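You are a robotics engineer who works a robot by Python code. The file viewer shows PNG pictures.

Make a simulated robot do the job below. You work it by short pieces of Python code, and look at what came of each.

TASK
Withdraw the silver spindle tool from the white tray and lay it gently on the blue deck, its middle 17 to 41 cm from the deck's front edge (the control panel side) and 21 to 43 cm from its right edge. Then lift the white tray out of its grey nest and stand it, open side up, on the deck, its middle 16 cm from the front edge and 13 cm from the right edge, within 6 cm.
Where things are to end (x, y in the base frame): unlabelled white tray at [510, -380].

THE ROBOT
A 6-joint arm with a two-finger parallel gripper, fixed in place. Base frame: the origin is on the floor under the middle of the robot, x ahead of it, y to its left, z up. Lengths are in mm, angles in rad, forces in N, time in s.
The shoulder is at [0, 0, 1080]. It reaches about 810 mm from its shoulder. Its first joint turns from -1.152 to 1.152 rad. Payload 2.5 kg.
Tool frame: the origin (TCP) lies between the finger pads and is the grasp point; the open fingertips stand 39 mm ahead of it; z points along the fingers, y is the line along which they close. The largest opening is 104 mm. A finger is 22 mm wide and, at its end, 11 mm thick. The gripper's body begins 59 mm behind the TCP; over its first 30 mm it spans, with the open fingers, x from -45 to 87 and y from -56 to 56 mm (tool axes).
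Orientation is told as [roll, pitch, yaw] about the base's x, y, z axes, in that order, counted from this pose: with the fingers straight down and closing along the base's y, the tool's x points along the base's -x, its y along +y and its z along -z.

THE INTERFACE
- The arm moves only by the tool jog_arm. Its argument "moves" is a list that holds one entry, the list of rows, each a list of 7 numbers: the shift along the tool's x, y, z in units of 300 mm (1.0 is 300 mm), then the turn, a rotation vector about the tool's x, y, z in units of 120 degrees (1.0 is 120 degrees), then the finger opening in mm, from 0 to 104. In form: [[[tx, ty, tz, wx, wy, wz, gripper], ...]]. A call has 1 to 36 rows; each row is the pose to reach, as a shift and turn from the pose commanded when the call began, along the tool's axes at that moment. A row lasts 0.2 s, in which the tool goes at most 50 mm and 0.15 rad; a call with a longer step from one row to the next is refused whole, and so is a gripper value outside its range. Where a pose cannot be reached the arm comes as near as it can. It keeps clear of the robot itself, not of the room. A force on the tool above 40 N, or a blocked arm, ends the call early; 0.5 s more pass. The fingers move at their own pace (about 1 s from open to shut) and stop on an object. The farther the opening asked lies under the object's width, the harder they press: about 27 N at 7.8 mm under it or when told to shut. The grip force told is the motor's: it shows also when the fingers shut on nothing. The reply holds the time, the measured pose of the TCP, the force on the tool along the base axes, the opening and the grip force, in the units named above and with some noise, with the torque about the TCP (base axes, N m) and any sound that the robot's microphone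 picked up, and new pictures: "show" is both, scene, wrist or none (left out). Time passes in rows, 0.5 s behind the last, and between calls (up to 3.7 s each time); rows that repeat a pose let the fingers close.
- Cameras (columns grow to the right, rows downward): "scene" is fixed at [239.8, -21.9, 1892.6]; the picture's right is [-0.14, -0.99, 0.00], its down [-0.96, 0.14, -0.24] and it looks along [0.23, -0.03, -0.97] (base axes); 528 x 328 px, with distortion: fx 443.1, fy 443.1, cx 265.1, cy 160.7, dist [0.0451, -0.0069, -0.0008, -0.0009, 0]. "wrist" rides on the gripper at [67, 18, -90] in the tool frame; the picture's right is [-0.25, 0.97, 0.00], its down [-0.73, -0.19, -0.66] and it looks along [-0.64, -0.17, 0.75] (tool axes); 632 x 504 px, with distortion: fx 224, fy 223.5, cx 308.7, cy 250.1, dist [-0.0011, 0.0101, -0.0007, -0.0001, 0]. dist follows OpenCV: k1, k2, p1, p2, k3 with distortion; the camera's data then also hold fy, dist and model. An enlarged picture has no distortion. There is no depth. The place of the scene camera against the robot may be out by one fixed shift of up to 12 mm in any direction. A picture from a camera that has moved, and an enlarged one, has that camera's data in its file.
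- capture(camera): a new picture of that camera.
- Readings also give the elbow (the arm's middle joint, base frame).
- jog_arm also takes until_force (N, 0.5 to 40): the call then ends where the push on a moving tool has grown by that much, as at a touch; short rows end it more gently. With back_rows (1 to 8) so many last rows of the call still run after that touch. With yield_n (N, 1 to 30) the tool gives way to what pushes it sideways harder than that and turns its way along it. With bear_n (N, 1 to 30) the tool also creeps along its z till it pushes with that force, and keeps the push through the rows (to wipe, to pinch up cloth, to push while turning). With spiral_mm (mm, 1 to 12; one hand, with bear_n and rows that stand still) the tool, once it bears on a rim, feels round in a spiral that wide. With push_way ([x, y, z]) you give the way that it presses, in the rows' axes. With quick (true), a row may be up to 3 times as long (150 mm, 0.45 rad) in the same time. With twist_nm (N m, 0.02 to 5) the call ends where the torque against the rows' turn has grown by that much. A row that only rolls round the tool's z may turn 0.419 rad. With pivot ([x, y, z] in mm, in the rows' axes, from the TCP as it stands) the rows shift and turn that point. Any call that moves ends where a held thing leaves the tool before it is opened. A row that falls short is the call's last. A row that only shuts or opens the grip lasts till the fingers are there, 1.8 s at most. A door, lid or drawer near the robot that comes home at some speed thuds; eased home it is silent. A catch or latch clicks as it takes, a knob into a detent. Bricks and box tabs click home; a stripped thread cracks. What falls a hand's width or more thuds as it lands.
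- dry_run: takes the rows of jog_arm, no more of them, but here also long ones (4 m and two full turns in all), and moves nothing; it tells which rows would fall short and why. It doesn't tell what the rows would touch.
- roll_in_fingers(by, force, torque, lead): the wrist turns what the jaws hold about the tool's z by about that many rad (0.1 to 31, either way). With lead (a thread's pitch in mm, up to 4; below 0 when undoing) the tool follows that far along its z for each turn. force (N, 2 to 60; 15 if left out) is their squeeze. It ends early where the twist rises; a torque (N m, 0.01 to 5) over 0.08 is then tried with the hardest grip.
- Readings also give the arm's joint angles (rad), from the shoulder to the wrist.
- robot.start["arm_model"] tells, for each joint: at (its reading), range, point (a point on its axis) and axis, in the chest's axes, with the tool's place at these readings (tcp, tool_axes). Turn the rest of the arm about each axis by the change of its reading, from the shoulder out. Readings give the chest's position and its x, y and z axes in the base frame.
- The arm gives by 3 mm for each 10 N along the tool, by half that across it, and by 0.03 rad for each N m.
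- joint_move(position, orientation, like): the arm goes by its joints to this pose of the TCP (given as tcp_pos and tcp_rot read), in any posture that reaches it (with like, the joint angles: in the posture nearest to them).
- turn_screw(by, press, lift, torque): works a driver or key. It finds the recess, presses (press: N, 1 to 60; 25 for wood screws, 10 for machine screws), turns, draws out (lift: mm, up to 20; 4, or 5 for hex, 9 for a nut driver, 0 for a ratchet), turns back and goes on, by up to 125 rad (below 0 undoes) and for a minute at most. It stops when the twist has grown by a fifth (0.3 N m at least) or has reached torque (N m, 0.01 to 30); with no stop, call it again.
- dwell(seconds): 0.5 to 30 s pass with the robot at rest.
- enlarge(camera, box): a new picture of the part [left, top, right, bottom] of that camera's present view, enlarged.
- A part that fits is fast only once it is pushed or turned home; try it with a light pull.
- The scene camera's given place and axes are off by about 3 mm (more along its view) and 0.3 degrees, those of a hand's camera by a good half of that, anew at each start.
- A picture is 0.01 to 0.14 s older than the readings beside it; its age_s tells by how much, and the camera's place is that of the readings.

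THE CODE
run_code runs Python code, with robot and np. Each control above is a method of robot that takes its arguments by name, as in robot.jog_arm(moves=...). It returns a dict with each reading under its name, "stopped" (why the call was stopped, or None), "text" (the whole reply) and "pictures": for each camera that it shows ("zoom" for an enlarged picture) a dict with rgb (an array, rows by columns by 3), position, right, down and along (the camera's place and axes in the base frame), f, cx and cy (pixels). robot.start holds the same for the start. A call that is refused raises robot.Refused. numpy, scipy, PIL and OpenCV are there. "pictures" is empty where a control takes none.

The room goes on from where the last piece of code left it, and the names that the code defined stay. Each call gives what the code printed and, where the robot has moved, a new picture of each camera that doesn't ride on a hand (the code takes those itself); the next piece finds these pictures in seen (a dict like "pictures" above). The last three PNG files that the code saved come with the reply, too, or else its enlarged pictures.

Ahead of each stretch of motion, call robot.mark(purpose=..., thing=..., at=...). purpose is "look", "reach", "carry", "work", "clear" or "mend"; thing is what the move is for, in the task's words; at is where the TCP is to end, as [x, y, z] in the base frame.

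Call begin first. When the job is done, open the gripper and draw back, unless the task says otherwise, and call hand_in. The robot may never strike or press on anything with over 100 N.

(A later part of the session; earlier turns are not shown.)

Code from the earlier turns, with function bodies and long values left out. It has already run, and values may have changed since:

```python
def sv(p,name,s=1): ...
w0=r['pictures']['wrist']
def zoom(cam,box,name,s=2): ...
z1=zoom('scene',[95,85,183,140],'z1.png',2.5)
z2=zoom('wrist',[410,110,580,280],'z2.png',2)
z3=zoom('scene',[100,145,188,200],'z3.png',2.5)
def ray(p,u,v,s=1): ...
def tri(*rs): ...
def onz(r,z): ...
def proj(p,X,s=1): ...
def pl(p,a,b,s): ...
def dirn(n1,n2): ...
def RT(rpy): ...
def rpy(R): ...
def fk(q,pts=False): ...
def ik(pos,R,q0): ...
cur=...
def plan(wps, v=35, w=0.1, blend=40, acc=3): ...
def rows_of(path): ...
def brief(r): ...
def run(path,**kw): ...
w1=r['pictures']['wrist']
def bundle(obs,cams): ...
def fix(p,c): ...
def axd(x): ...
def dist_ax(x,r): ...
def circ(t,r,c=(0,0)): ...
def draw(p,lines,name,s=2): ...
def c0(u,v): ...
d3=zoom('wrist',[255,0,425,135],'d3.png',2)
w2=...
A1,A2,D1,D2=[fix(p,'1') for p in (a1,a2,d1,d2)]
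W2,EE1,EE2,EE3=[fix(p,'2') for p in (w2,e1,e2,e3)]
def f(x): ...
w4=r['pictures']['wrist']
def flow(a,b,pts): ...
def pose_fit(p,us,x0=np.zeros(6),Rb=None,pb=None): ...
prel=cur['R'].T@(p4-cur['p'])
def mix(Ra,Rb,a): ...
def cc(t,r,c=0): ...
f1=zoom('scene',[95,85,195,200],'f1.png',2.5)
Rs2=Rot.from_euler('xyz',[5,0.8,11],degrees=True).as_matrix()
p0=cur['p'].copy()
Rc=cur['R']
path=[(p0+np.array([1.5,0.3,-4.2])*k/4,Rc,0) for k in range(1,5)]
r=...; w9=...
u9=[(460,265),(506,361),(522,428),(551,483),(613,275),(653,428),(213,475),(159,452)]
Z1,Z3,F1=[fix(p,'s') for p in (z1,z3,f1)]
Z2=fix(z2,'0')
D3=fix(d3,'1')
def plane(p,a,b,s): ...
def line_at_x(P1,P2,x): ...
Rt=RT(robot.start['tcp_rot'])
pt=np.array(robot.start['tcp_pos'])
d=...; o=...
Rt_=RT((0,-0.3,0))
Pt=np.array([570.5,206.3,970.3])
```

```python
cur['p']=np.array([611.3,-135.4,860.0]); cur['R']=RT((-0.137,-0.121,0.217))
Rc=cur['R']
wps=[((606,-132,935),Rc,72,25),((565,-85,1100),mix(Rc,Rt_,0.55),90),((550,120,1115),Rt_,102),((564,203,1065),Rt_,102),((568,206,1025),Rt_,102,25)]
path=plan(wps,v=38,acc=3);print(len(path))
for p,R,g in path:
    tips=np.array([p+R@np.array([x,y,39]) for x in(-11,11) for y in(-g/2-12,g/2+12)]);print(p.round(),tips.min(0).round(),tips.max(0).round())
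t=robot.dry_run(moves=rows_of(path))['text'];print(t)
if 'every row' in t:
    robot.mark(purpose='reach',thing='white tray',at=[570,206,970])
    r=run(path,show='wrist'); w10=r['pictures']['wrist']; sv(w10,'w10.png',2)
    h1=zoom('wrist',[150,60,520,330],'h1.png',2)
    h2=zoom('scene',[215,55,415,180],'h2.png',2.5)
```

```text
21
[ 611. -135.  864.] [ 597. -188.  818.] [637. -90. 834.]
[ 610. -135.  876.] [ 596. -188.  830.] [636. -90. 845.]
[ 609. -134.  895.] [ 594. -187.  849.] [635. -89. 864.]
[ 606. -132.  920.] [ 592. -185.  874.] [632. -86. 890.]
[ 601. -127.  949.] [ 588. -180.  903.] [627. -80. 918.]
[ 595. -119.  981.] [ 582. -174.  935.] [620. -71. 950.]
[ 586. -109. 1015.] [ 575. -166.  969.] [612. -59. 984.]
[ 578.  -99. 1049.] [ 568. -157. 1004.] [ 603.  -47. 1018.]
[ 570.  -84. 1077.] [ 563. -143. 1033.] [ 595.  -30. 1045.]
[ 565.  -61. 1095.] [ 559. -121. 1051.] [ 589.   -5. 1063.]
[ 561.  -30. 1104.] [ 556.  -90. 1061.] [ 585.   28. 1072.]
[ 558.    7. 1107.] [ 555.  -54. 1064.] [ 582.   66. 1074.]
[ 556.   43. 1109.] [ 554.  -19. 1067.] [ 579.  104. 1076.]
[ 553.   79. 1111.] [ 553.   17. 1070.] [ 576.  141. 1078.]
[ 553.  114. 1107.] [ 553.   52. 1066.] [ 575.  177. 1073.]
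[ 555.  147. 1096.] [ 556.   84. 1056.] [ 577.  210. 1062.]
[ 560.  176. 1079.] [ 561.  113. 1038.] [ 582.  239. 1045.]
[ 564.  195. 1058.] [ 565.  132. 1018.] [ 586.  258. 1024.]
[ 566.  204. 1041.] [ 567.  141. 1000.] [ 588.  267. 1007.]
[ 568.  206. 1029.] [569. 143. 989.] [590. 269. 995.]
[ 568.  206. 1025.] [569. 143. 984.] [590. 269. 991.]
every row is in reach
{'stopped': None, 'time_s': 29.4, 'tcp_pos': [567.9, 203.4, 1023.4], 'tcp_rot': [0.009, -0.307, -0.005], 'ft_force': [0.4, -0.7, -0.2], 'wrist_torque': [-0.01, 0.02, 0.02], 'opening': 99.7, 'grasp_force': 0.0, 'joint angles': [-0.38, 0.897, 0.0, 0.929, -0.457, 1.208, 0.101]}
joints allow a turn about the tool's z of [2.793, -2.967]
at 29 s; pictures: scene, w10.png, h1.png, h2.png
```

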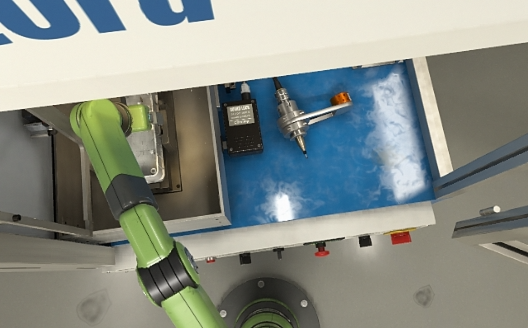

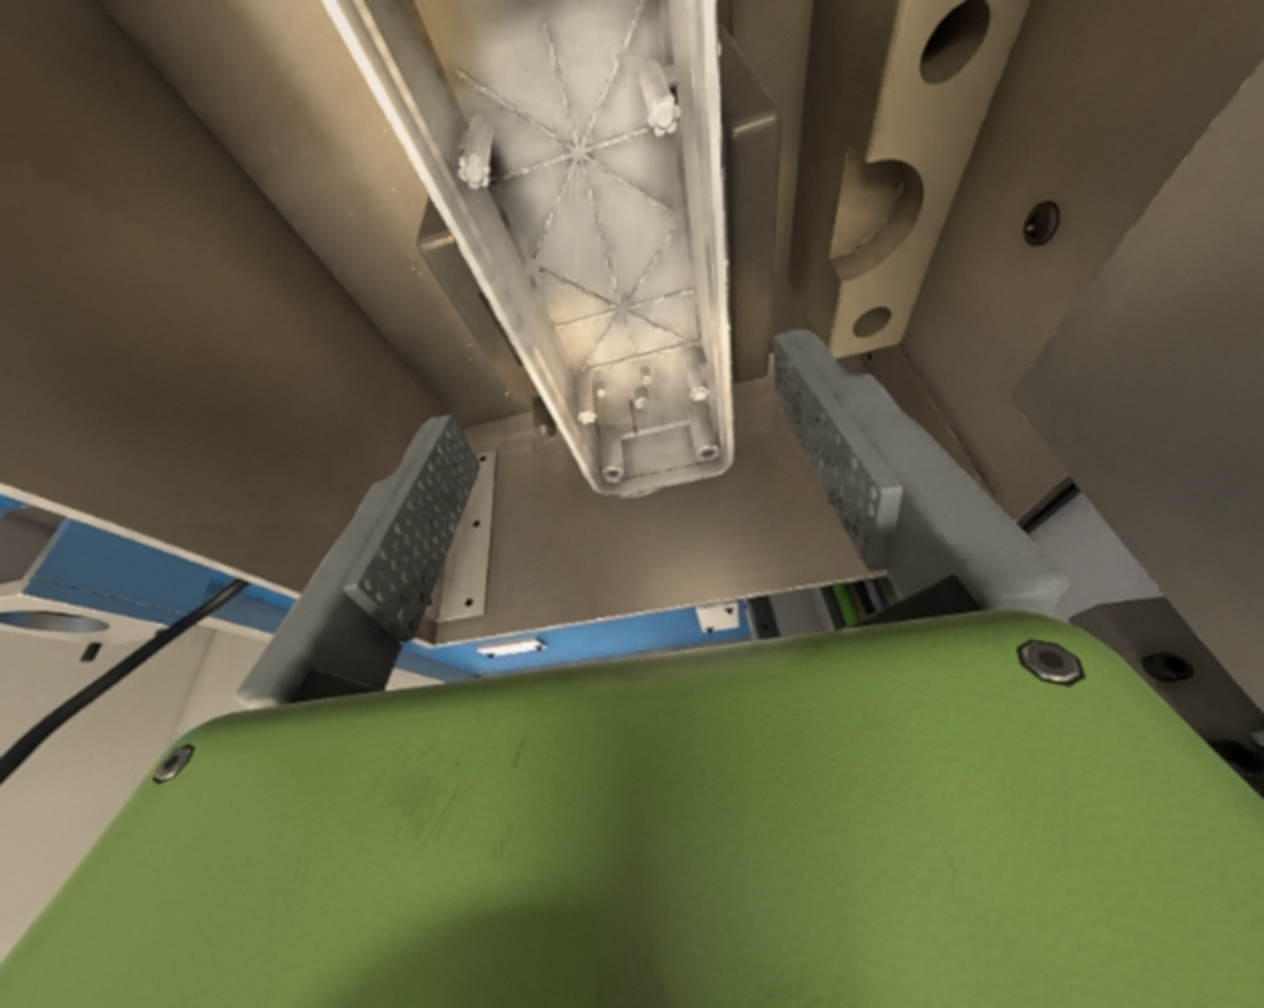

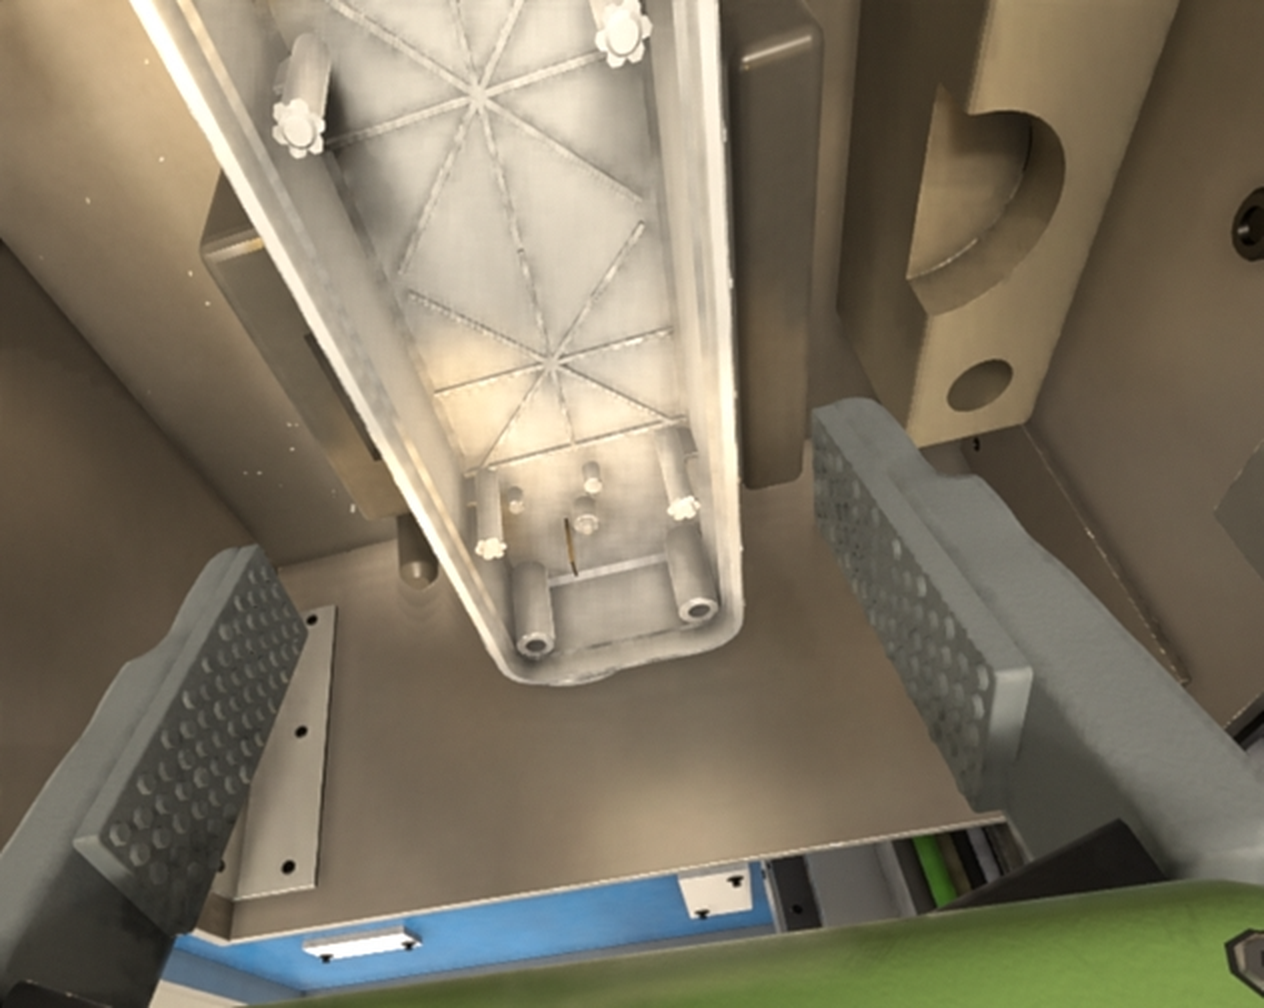

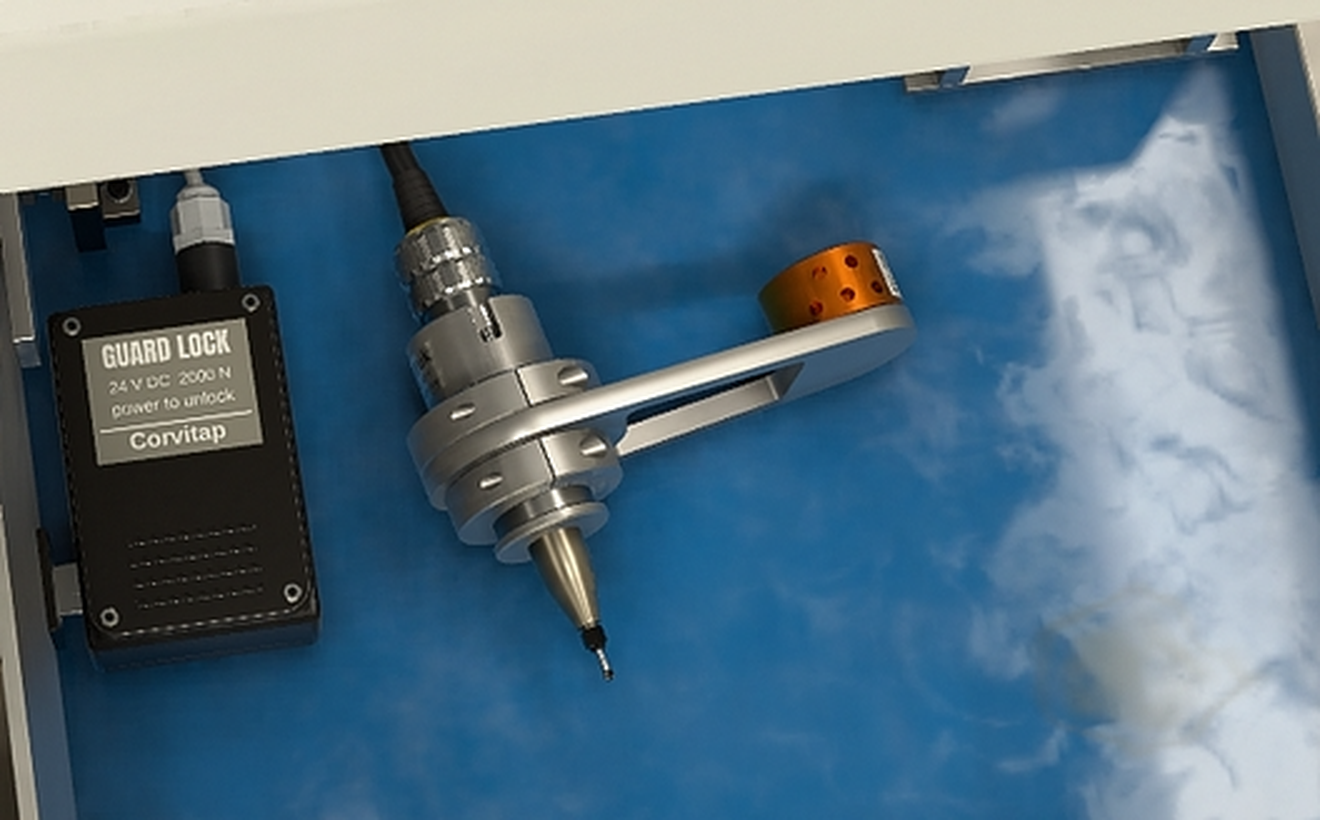

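```python
print('guide L',tri(ray(h1,815,38,2),ray(D3,1036,320,2)),tri(ray(h1,743,64,2),ray(D3,940,362,2)))
print('guide R',tri(ray(h1,206,257,2),ray(D3,170,637,2)))
for nm,uv,z in [('postL',(623,31),943),('postR',(299,127),943),('postFL',(683,508),943),('postFR',(490,548),943),('bossFL',(698,609),946),('bossFR',(535,644),946),('far end',(660,660),952),('rimR',(262,240),952),('rimL',(729,240),952)]:
    print(nm,onz(ray(h1,*uv,2),z))
H2=fix(h2,'s')
print('spindle tip',onz(ray(H2,608,676,2.5),837),'rear',onz(ray(H2,407,175,2.5),838),'bracket end',onz(ray(H2,916,330,2.5),828))
h3=zoom('wrist',[0,270,140,400],'h3.png',2)
```

```text
guide L (array([541.4, 264.9, 932.5]), [0.2, 0.2]) (array([544.6, 254.6, 925.5]), [0.1, 0.1])
guide R (array([548.2, 145.4, 922.5]), [0.3, 0.3])
postL [528.1 233.3 943. ]
postR [526.1 180.8 943. ]
postFL [631.8 232.6 943. ]
postFR [629.4 180.1 943. ]
bossFL [673.4 232.8 946. ]
bossFR [673.2 181.  946. ]
far end [688.  218.3 952. ]
rimR [536.1 169.3 952. ]
rimL [559.2 246.  952. ]
spindle tip [ 486.4 -169.8  837. ] rear [ 695.  -126.1  838. ] bracket end [ 607.2 -312.   828. ]
at 29 s; pictures: h3.png
```

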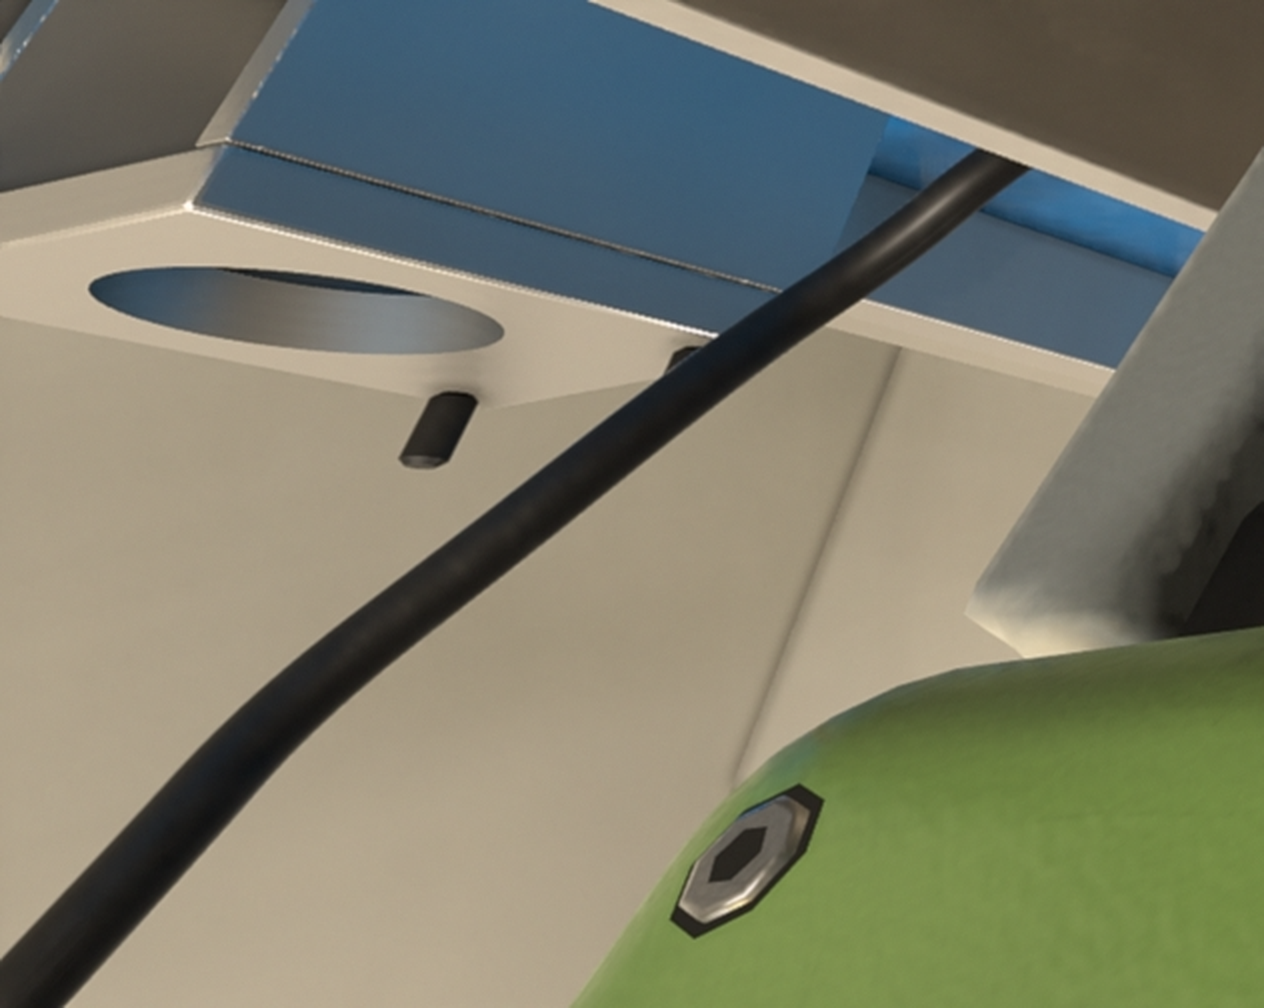

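```python
for p,a,b in [(h3,(930,185),(957,222)),(h3,(700,350),(728,392)),(h3,(450,541),(482,585)),(h3,(250,700),(292,745)),(h3,(40,912),(92,960))]:
    r1=ray(p,*a,2);r2=ray(p,*b,2)
    tg=np.array([b[1]-a[1],a[0]-b[0]],float);tg/=np.linalg.norm(tg)
    n=pl(p,a,np.array(a)+20*tg,2);ang=abs(np.arcsin(n@r2[1]));m=(r1[1]+r2[1]);m/=np.linalg.norm(m)
    print('cable',(r1[0]+m*12/ang).round())
cur['p']=np.array([567.9,203.8,1023.6]); cur['R']=RT((0.007,-0.305,-0.004))
Pt=np.array([569.5,206.5,973.5])
robot.mark(purpose='reach',thing='white tray',at=[570,206,974])
path=plan([(Pt,Rt_,102)],v=11)
r=run(path+[(Pt,Rt_,0)],show='wrist'); w11=r['pictures']['wrist']; sv(w11,'w11.png',2)
```

```text
cable [ 828. -282.  881.]
cable [ 799. -294.  933.]
cable [ 787. -326.  975.]
cable [ 773. -337. 1009.]
cable [ 756. -332. 1048.]
{'stopped': None, 'time_s': 32.8, 'tcp_pos': [570.3, 207.2, 972.8], 'tcp_rot': [0.001, -0.303, -0.003], 'ft_force': [0.6, 0.2, 0.3], 'wrist_torque': [0.01, 0.02, 0.03], 'opening': 80.2, 'grasp_force': 26.0, 'joint angles': [-0.386, 0.969, 0.0, 0.976, -0.431, 1.079, 0.168]}
joints allow a turn about the tool's z of [2.793, -3.142]
at 33 s; pictures: scene, w11.png
```

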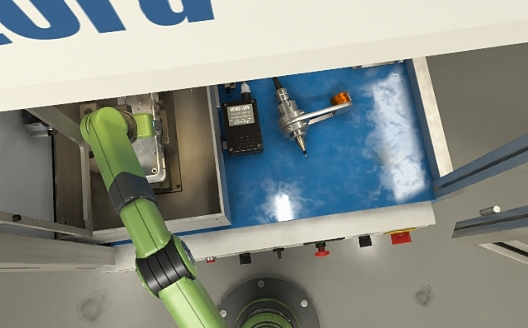

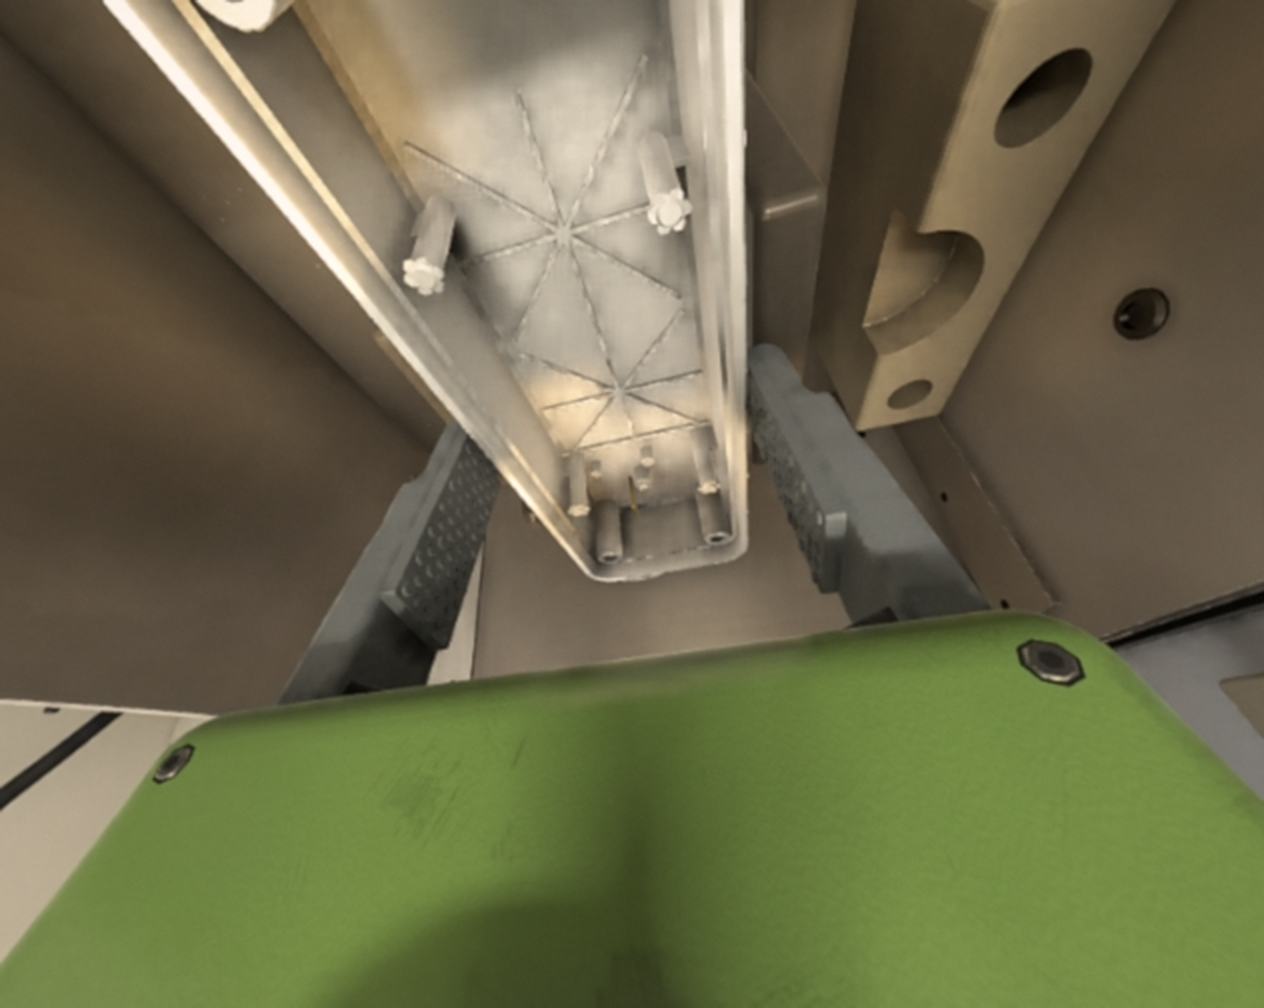

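```python
robot.mark(purpose='carry',thing='white tray',at=[501,-382,895])
path=plan([(Pt+[0,0,75],Rt_,0)],v=13)
r=run(path,show='wrist'); w12=r['pictures']['wrist']; sv(w12,'w12.png',2)
tp=[(668,211),(423,274),(563,232),(619,391),(609,556),(717,538)]
print((flow(w11,w12,tp)-np.array(tp)).round(1).tolist())
```

```text
{'stopped': None, 'time_s': 35.1, 'tcp_pos': [570.6, 205.5, 1049.9], 'tcp_rot': [0.003, -0.299, -0.004], 'ft_force': [-0.3, 0.2, -2.4], 'wrist_torque': [0.02, 0.04, 0.03], 'opening': 80.2, 'grasp_force': 26.4, 'joint angles': [-0.384, 0.911, 0.0, 0.806, -0.504, 1.356, 0.04]}
joints allow a turn about the tool's z of [2.967, -2.967]
[[-0.5, -0.5], [-0.0, -0.0], [5.2, -29.9], [0.0, 0.1], [0.2, -0.2], [0.1, -0.2]]
at 35 s; pictures: scene, w12.png
```

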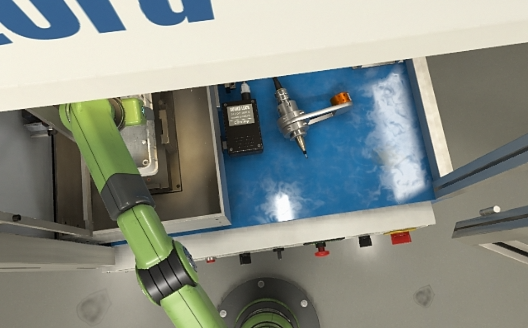

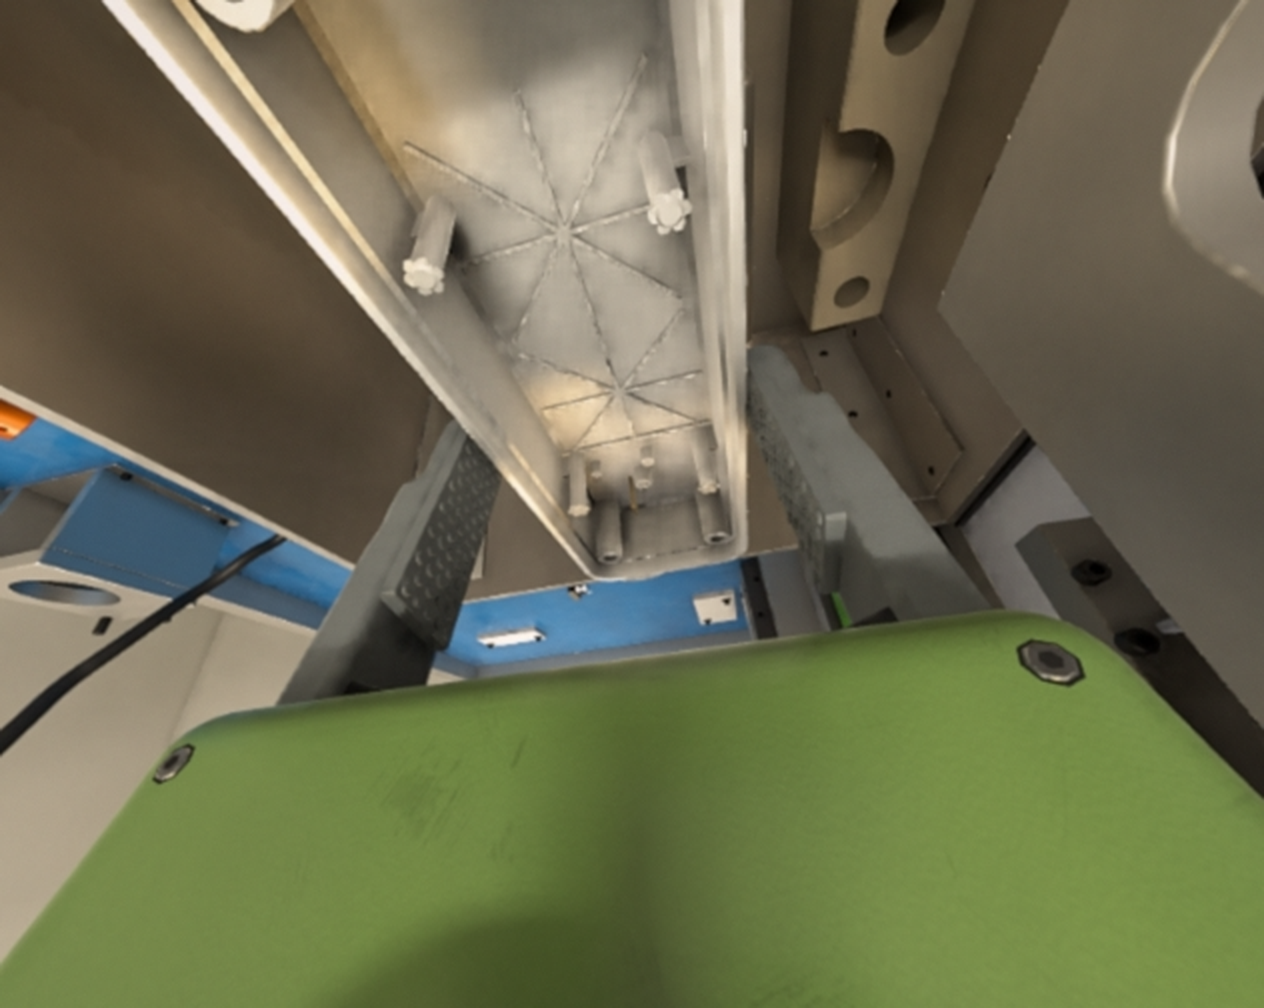

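```python
i1=zoom('scene',[110,90,200,205],'i1.png',2.5)
wps=[((545,178,1158),Rt_,0,26),((530,-45,1158),Rt_,0),((503,-360,1045),Rt_,0),((501,-382,990),Rt_,0,28),((501,-382,915),Rt_,0,24)]
path=plan(wps,v=34,acc=4);print(len(path))
q=cur['q']
for p,R,g in path:
    q,e=ik(p,R,q);print(p.round(),q.round(2),round(e,1))
print(robot.dry_run(moves=rows_of(path))['text'])
```

```text
31
[ 569.  206. 1052.] [-0.39  0.9   0.    0.81 -0.51  1.36  0.04] 0.0
[ 567.  203. 1061.] [-0.38  0.89  0.    0.81 -0.51  1.38  0.02] 0.0
[ 564.  200. 1075.] [-0.38  0.86  0.    0.8  -0.52  1.41  0.  ] 0.0
[ 559.  194. 1095.] [-0.37  0.84  0.    0.79 -0.54  1.47 -0.03] 0.0
[ 554.  187. 1118.] [-0.36  0.8   0.    0.76 -0.56  1.54 -0.07] 0.0
[ 549.  175. 1136.] [-0.34  0.77  0.    0.76 -0.57  1.58 -0.11] 0.0
[ 545.  156. 1149.] [-0.31  0.73  0.    0.8  -0.56  1.59 -0.15] 0.0
[ 542.  131. 1156.] [-0.27  0.68  0.    0.86 -0.54  1.57 -0.19] 0.0
[ 540.  100. 1158.] [-0.21  0.64  0.    0.93 -0.51  1.52 -0.23] 0.0
[ 538.   67. 1158.] [-0.14  0.6   0.    0.99 -0.47  1.48 -0.28] 0.0
[ 535.   34. 1158.] [-0.07  0.58  0.    1.03 -0.44  1.46 -0.34] 0.0
[ 533.    1. 1157.] [-0.    0.57  0.    1.06 -0.41  1.44 -0.41] 0.0
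[ 531.  -31. 1154.] [ 0.07  0.56  0.    1.08 -0.39  1.42 -0.48] 0.0
[ 528.  -63. 1148.] [ 0.13  0.56  0.    1.1  -0.36  1.4  -0.54] 0.0
[ 526.  -95. 1140.] [ 0.2   0.57  0.    1.11 -0.33  1.38 -0.61] 0.0
[ 523. -126. 1129.] [ 0.27  0.59  0.    1.12 -0.3   1.35 -0.67] 0.0
[ 520. -157. 1118.] [ 0.33  0.62  0.    1.11 -0.27  1.33 -0.74] 0.0
[ 518. -188. 1107.] [ 0.39  0.65  0.    1.09 -0.25  1.32 -0.8 ] 0.0
[ 515. -219. 1096.] [ 0.45  0.7   0.    1.05 -0.23  1.33 -0.87] 0.0
[ 512. -250. 1085.] [ 0.51  0.75  0.    0.99 -0.22  1.34 -0.93] 0.0
[ 510. -281. 1073.] [ 0.56  0.81  0.    0.92 -0.22  1.37 -1.  ] 0.0
[ 507. -311. 1062.] [ 0.61  0.88  0.    0.82 -0.22  1.42 -1.06] 0.0
[ 505. -337. 1047.] [ 0.65  0.96  0.    0.72 -0.23  1.45 -1.11] 0.0
[ 503. -357. 1029.] [ 0.68  1.03  0.    0.64 -0.23  1.47 -1.15] 0.0
[ 502. -371. 1008.] [ 0.7   1.08  0.    0.6  -0.22  1.46 -1.17] 0.0
[ 501. -378.  984.] [ 0.71  1.12  0.    0.61 -0.19  1.41 -1.17] 0.0
[ 501. -381.  961.] [ 0.71  1.15  0.    0.64 -0.16  1.34 -1.16] 0.0
[ 501. -382.  941.] [ 0.72  1.17  0.    0.67 -0.14  1.28 -1.15] 0.0
[ 501. -382.  927.] [ 0.72  1.18  0.    0.68 -0.12  1.24 -1.15] 0.0
[ 501. -382.  918.] [ 0.72  1.2   0.    0.69 -0.11  1.22 -1.15] 0.0
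[ 501. -382.  915.] [ 0.72  1.2   0.    0.69 -0.1   1.21 -1.14] 0.0
every row is in reach
at 35 s; pictures: scene, i1.png
```

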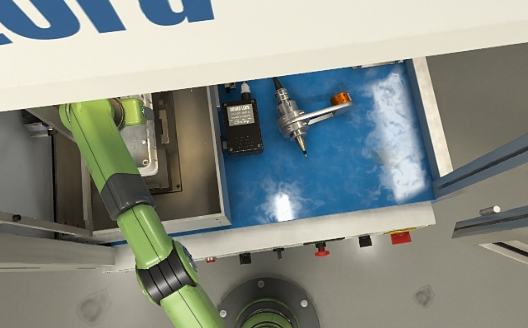

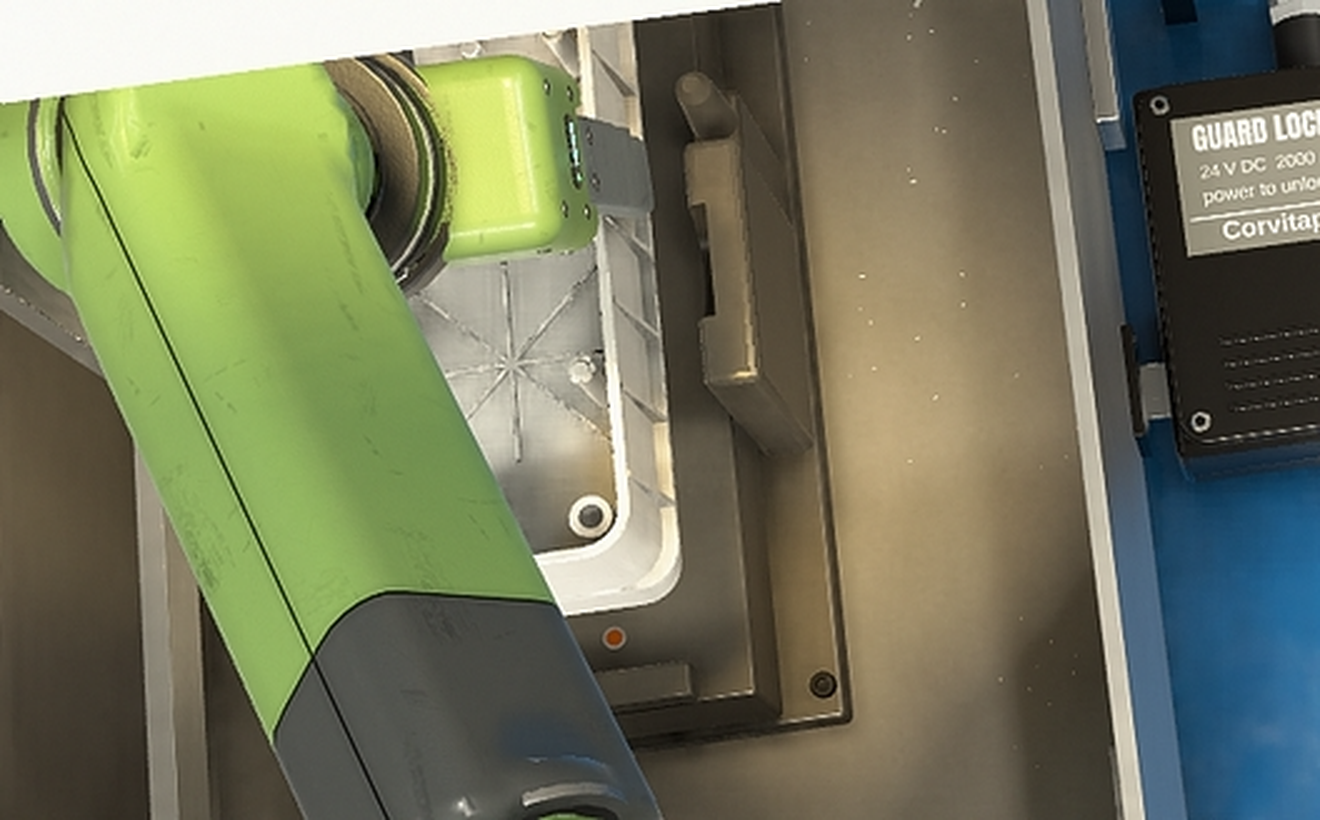

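```python
robot.mark(purpose='carry',thing='white tray',at=[501,-382,895])
r=run(path,show='wrist'); w13=r['pictures']['wrist']
sl=np.median(np.linalg.norm(flow(w12,w13,tp)-np.array(tp),axis=1));print('slip px',sl)
if not r['stopped'] and sl<4 and abs(r['opening']-80.2)<2:
    r=run(plan([((501,-382,890),Rt_,0)],v=3,acc=1),until_force=4,show='wrist'); w13=r['pictures']['wrist']
sv(w13,'w13.png',2)
j1=zoom('scene',[270,60,470,220],'j1.png',2.5)
```

```text
{'stopped': 'stopped in row 12: the held thing left the tool; the commanded pose is now the measured one', 'time_s': 38.1, 'tcp_pos': [536.9, 33.6, 1159.2], 'tcp_rot': [0.003, -0.306, 0.003], 'ft_force': [0.7, -0.8, 0.1], 'wrist_torque': [0.01, -0.04, 0.0], 'opening': 0.0, 'grasp_force': 14.3, 'joint angles': [-0.068, 0.581, 0.0, 1.028, -0.436, 1.456, -0.351]}
joints allow a turn about the tool's z of [3.316, -2.618]
stopped in row 12 the held thing left the tool; the commanded pose is now the measured one
slip px 177.28822400663583
at 38 s; pictures: scene, w13.png, j1.png
```

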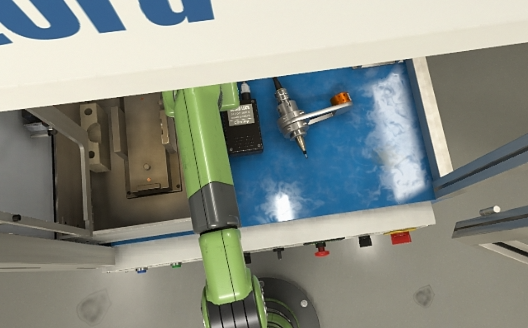

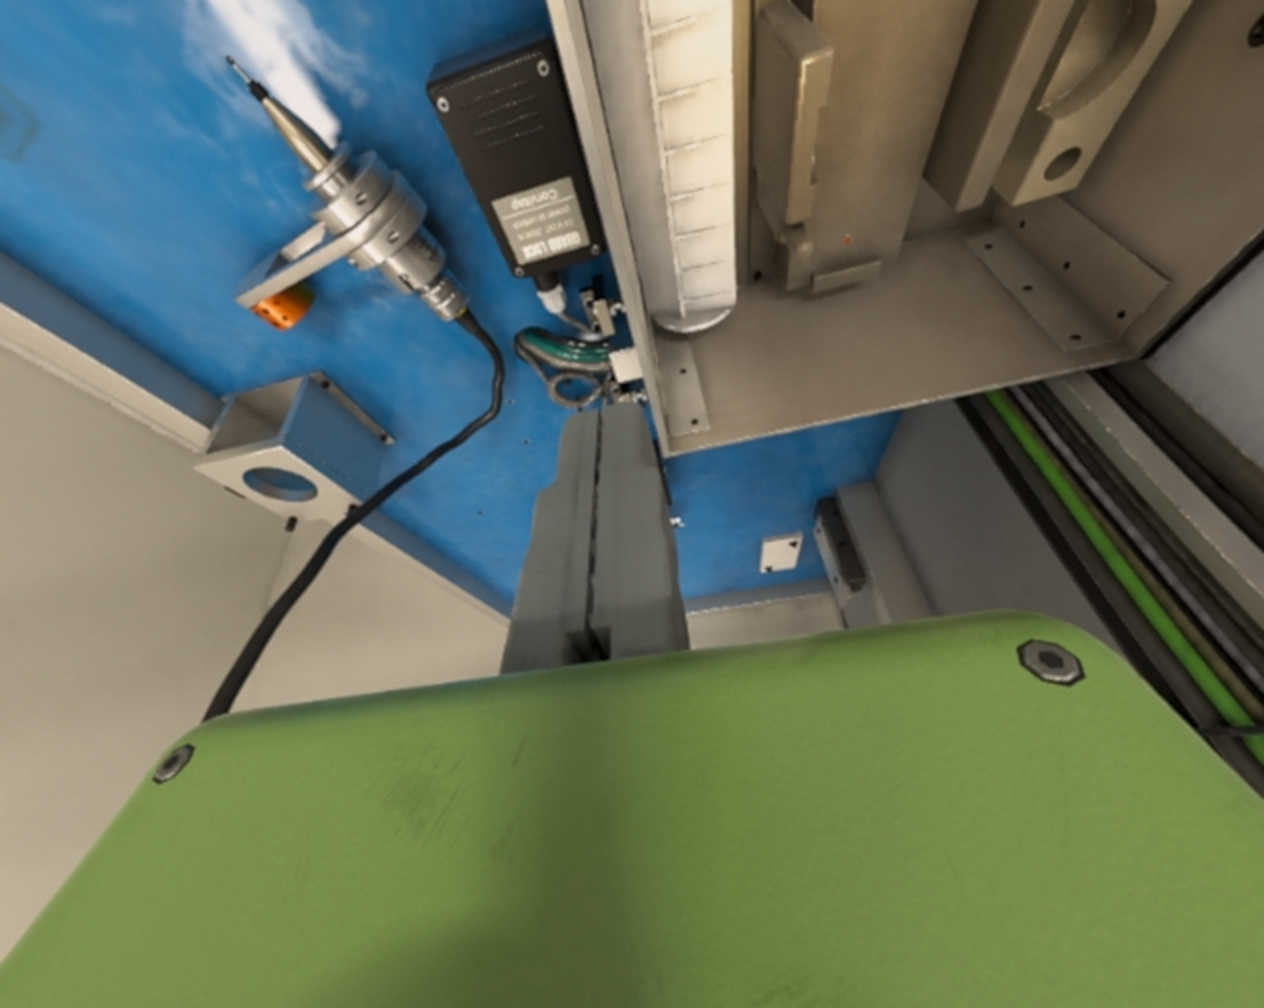

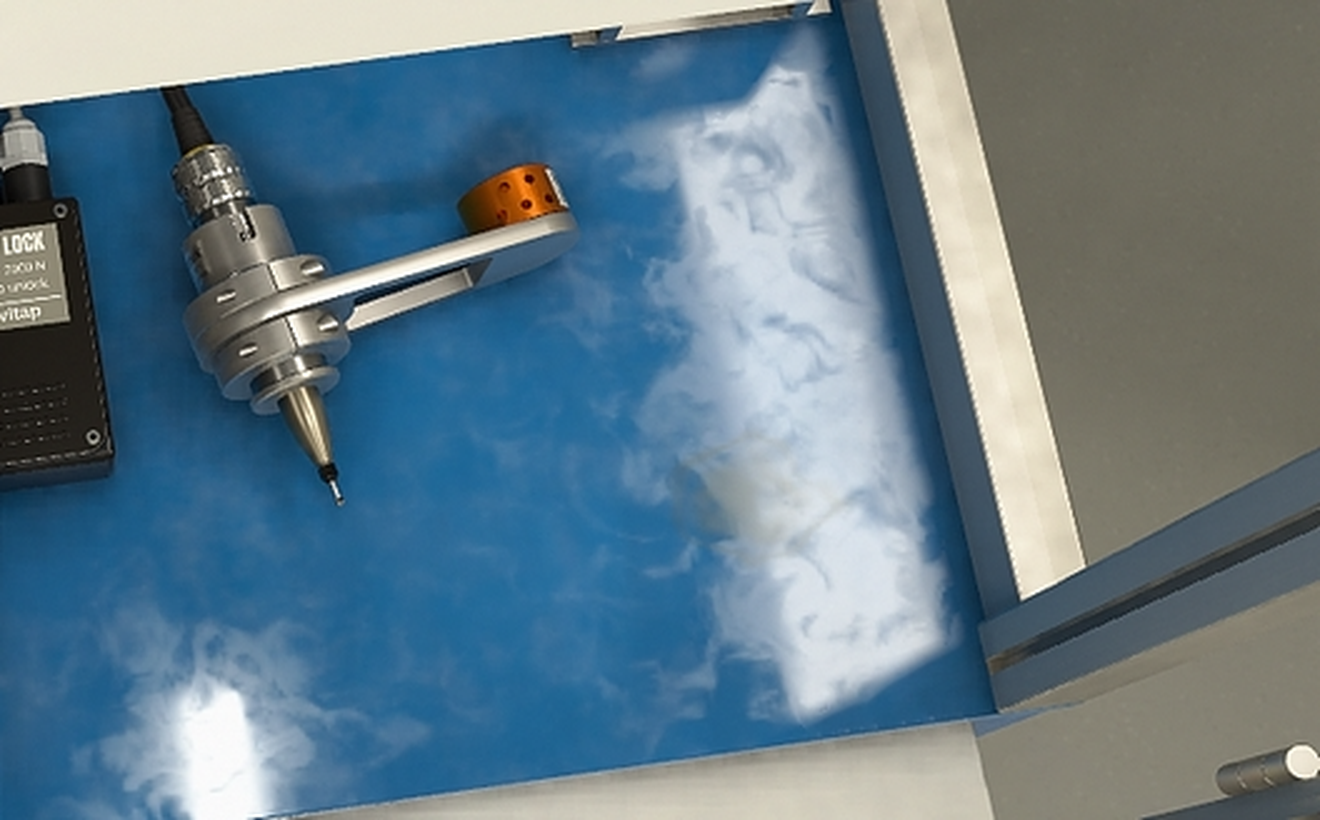

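```python
print(r['text'])
rr=robot.capture(camera='wrist'); w14=rr['pictures']['wrist']
k1=zoom('wrist',[265,0,445,185],'k1.png',2)
k2=zoom('scene',[110,85,250,230],'k2.png',2.5)
k3=zoom('wrist',[300,90,400,175],'k3.png',2)
print({k:v for k,v in k1.items() if k!='rgb'})
```

```text
time_s: 38.1
tcp_pos: [536.9, 33.6, 1159.2]
tcp_rot: [0.003, -0.306, 0.003]
ft_force: [0.7, -0.8, 0.1]
wrist_torque: [0.01, -0.04, 0.0]
opening: 0.0
grasp_force: 14.3
joint angles: [-0.068, 0.581, 0.0, 1.028, -0.436, 1.456, -0.351]
elbow: [202.7, 13.5, 1342.4]
joints allow a turn about the tool's z of: [3.316, -2.618]
chest position: [1.1, 0.5, 1080.6]
chest axes: [[1.0, 0.0, 0.0], [0.0, 1.0, 0.0], [0.0, 0.0, 1.0]]
stopped in row 12: the held thing left the tool; the commanded pose is now the measured one
{'position': array([ 444.9,   50.4, 1224.3]), 'right': array([0.2381, 0.9681, 0.0775]), 'down': array([ 0.4996, -0.1905,  0.8451]), 'along': array([ 0.8329, -0.1625, -0.529 ]), 'f': 622.4, 'cx': 187.5, 'cy': 685.0, 'age_s': 0.016}
at 38 s; pictures: k1.png, k2.png, k3.png
```

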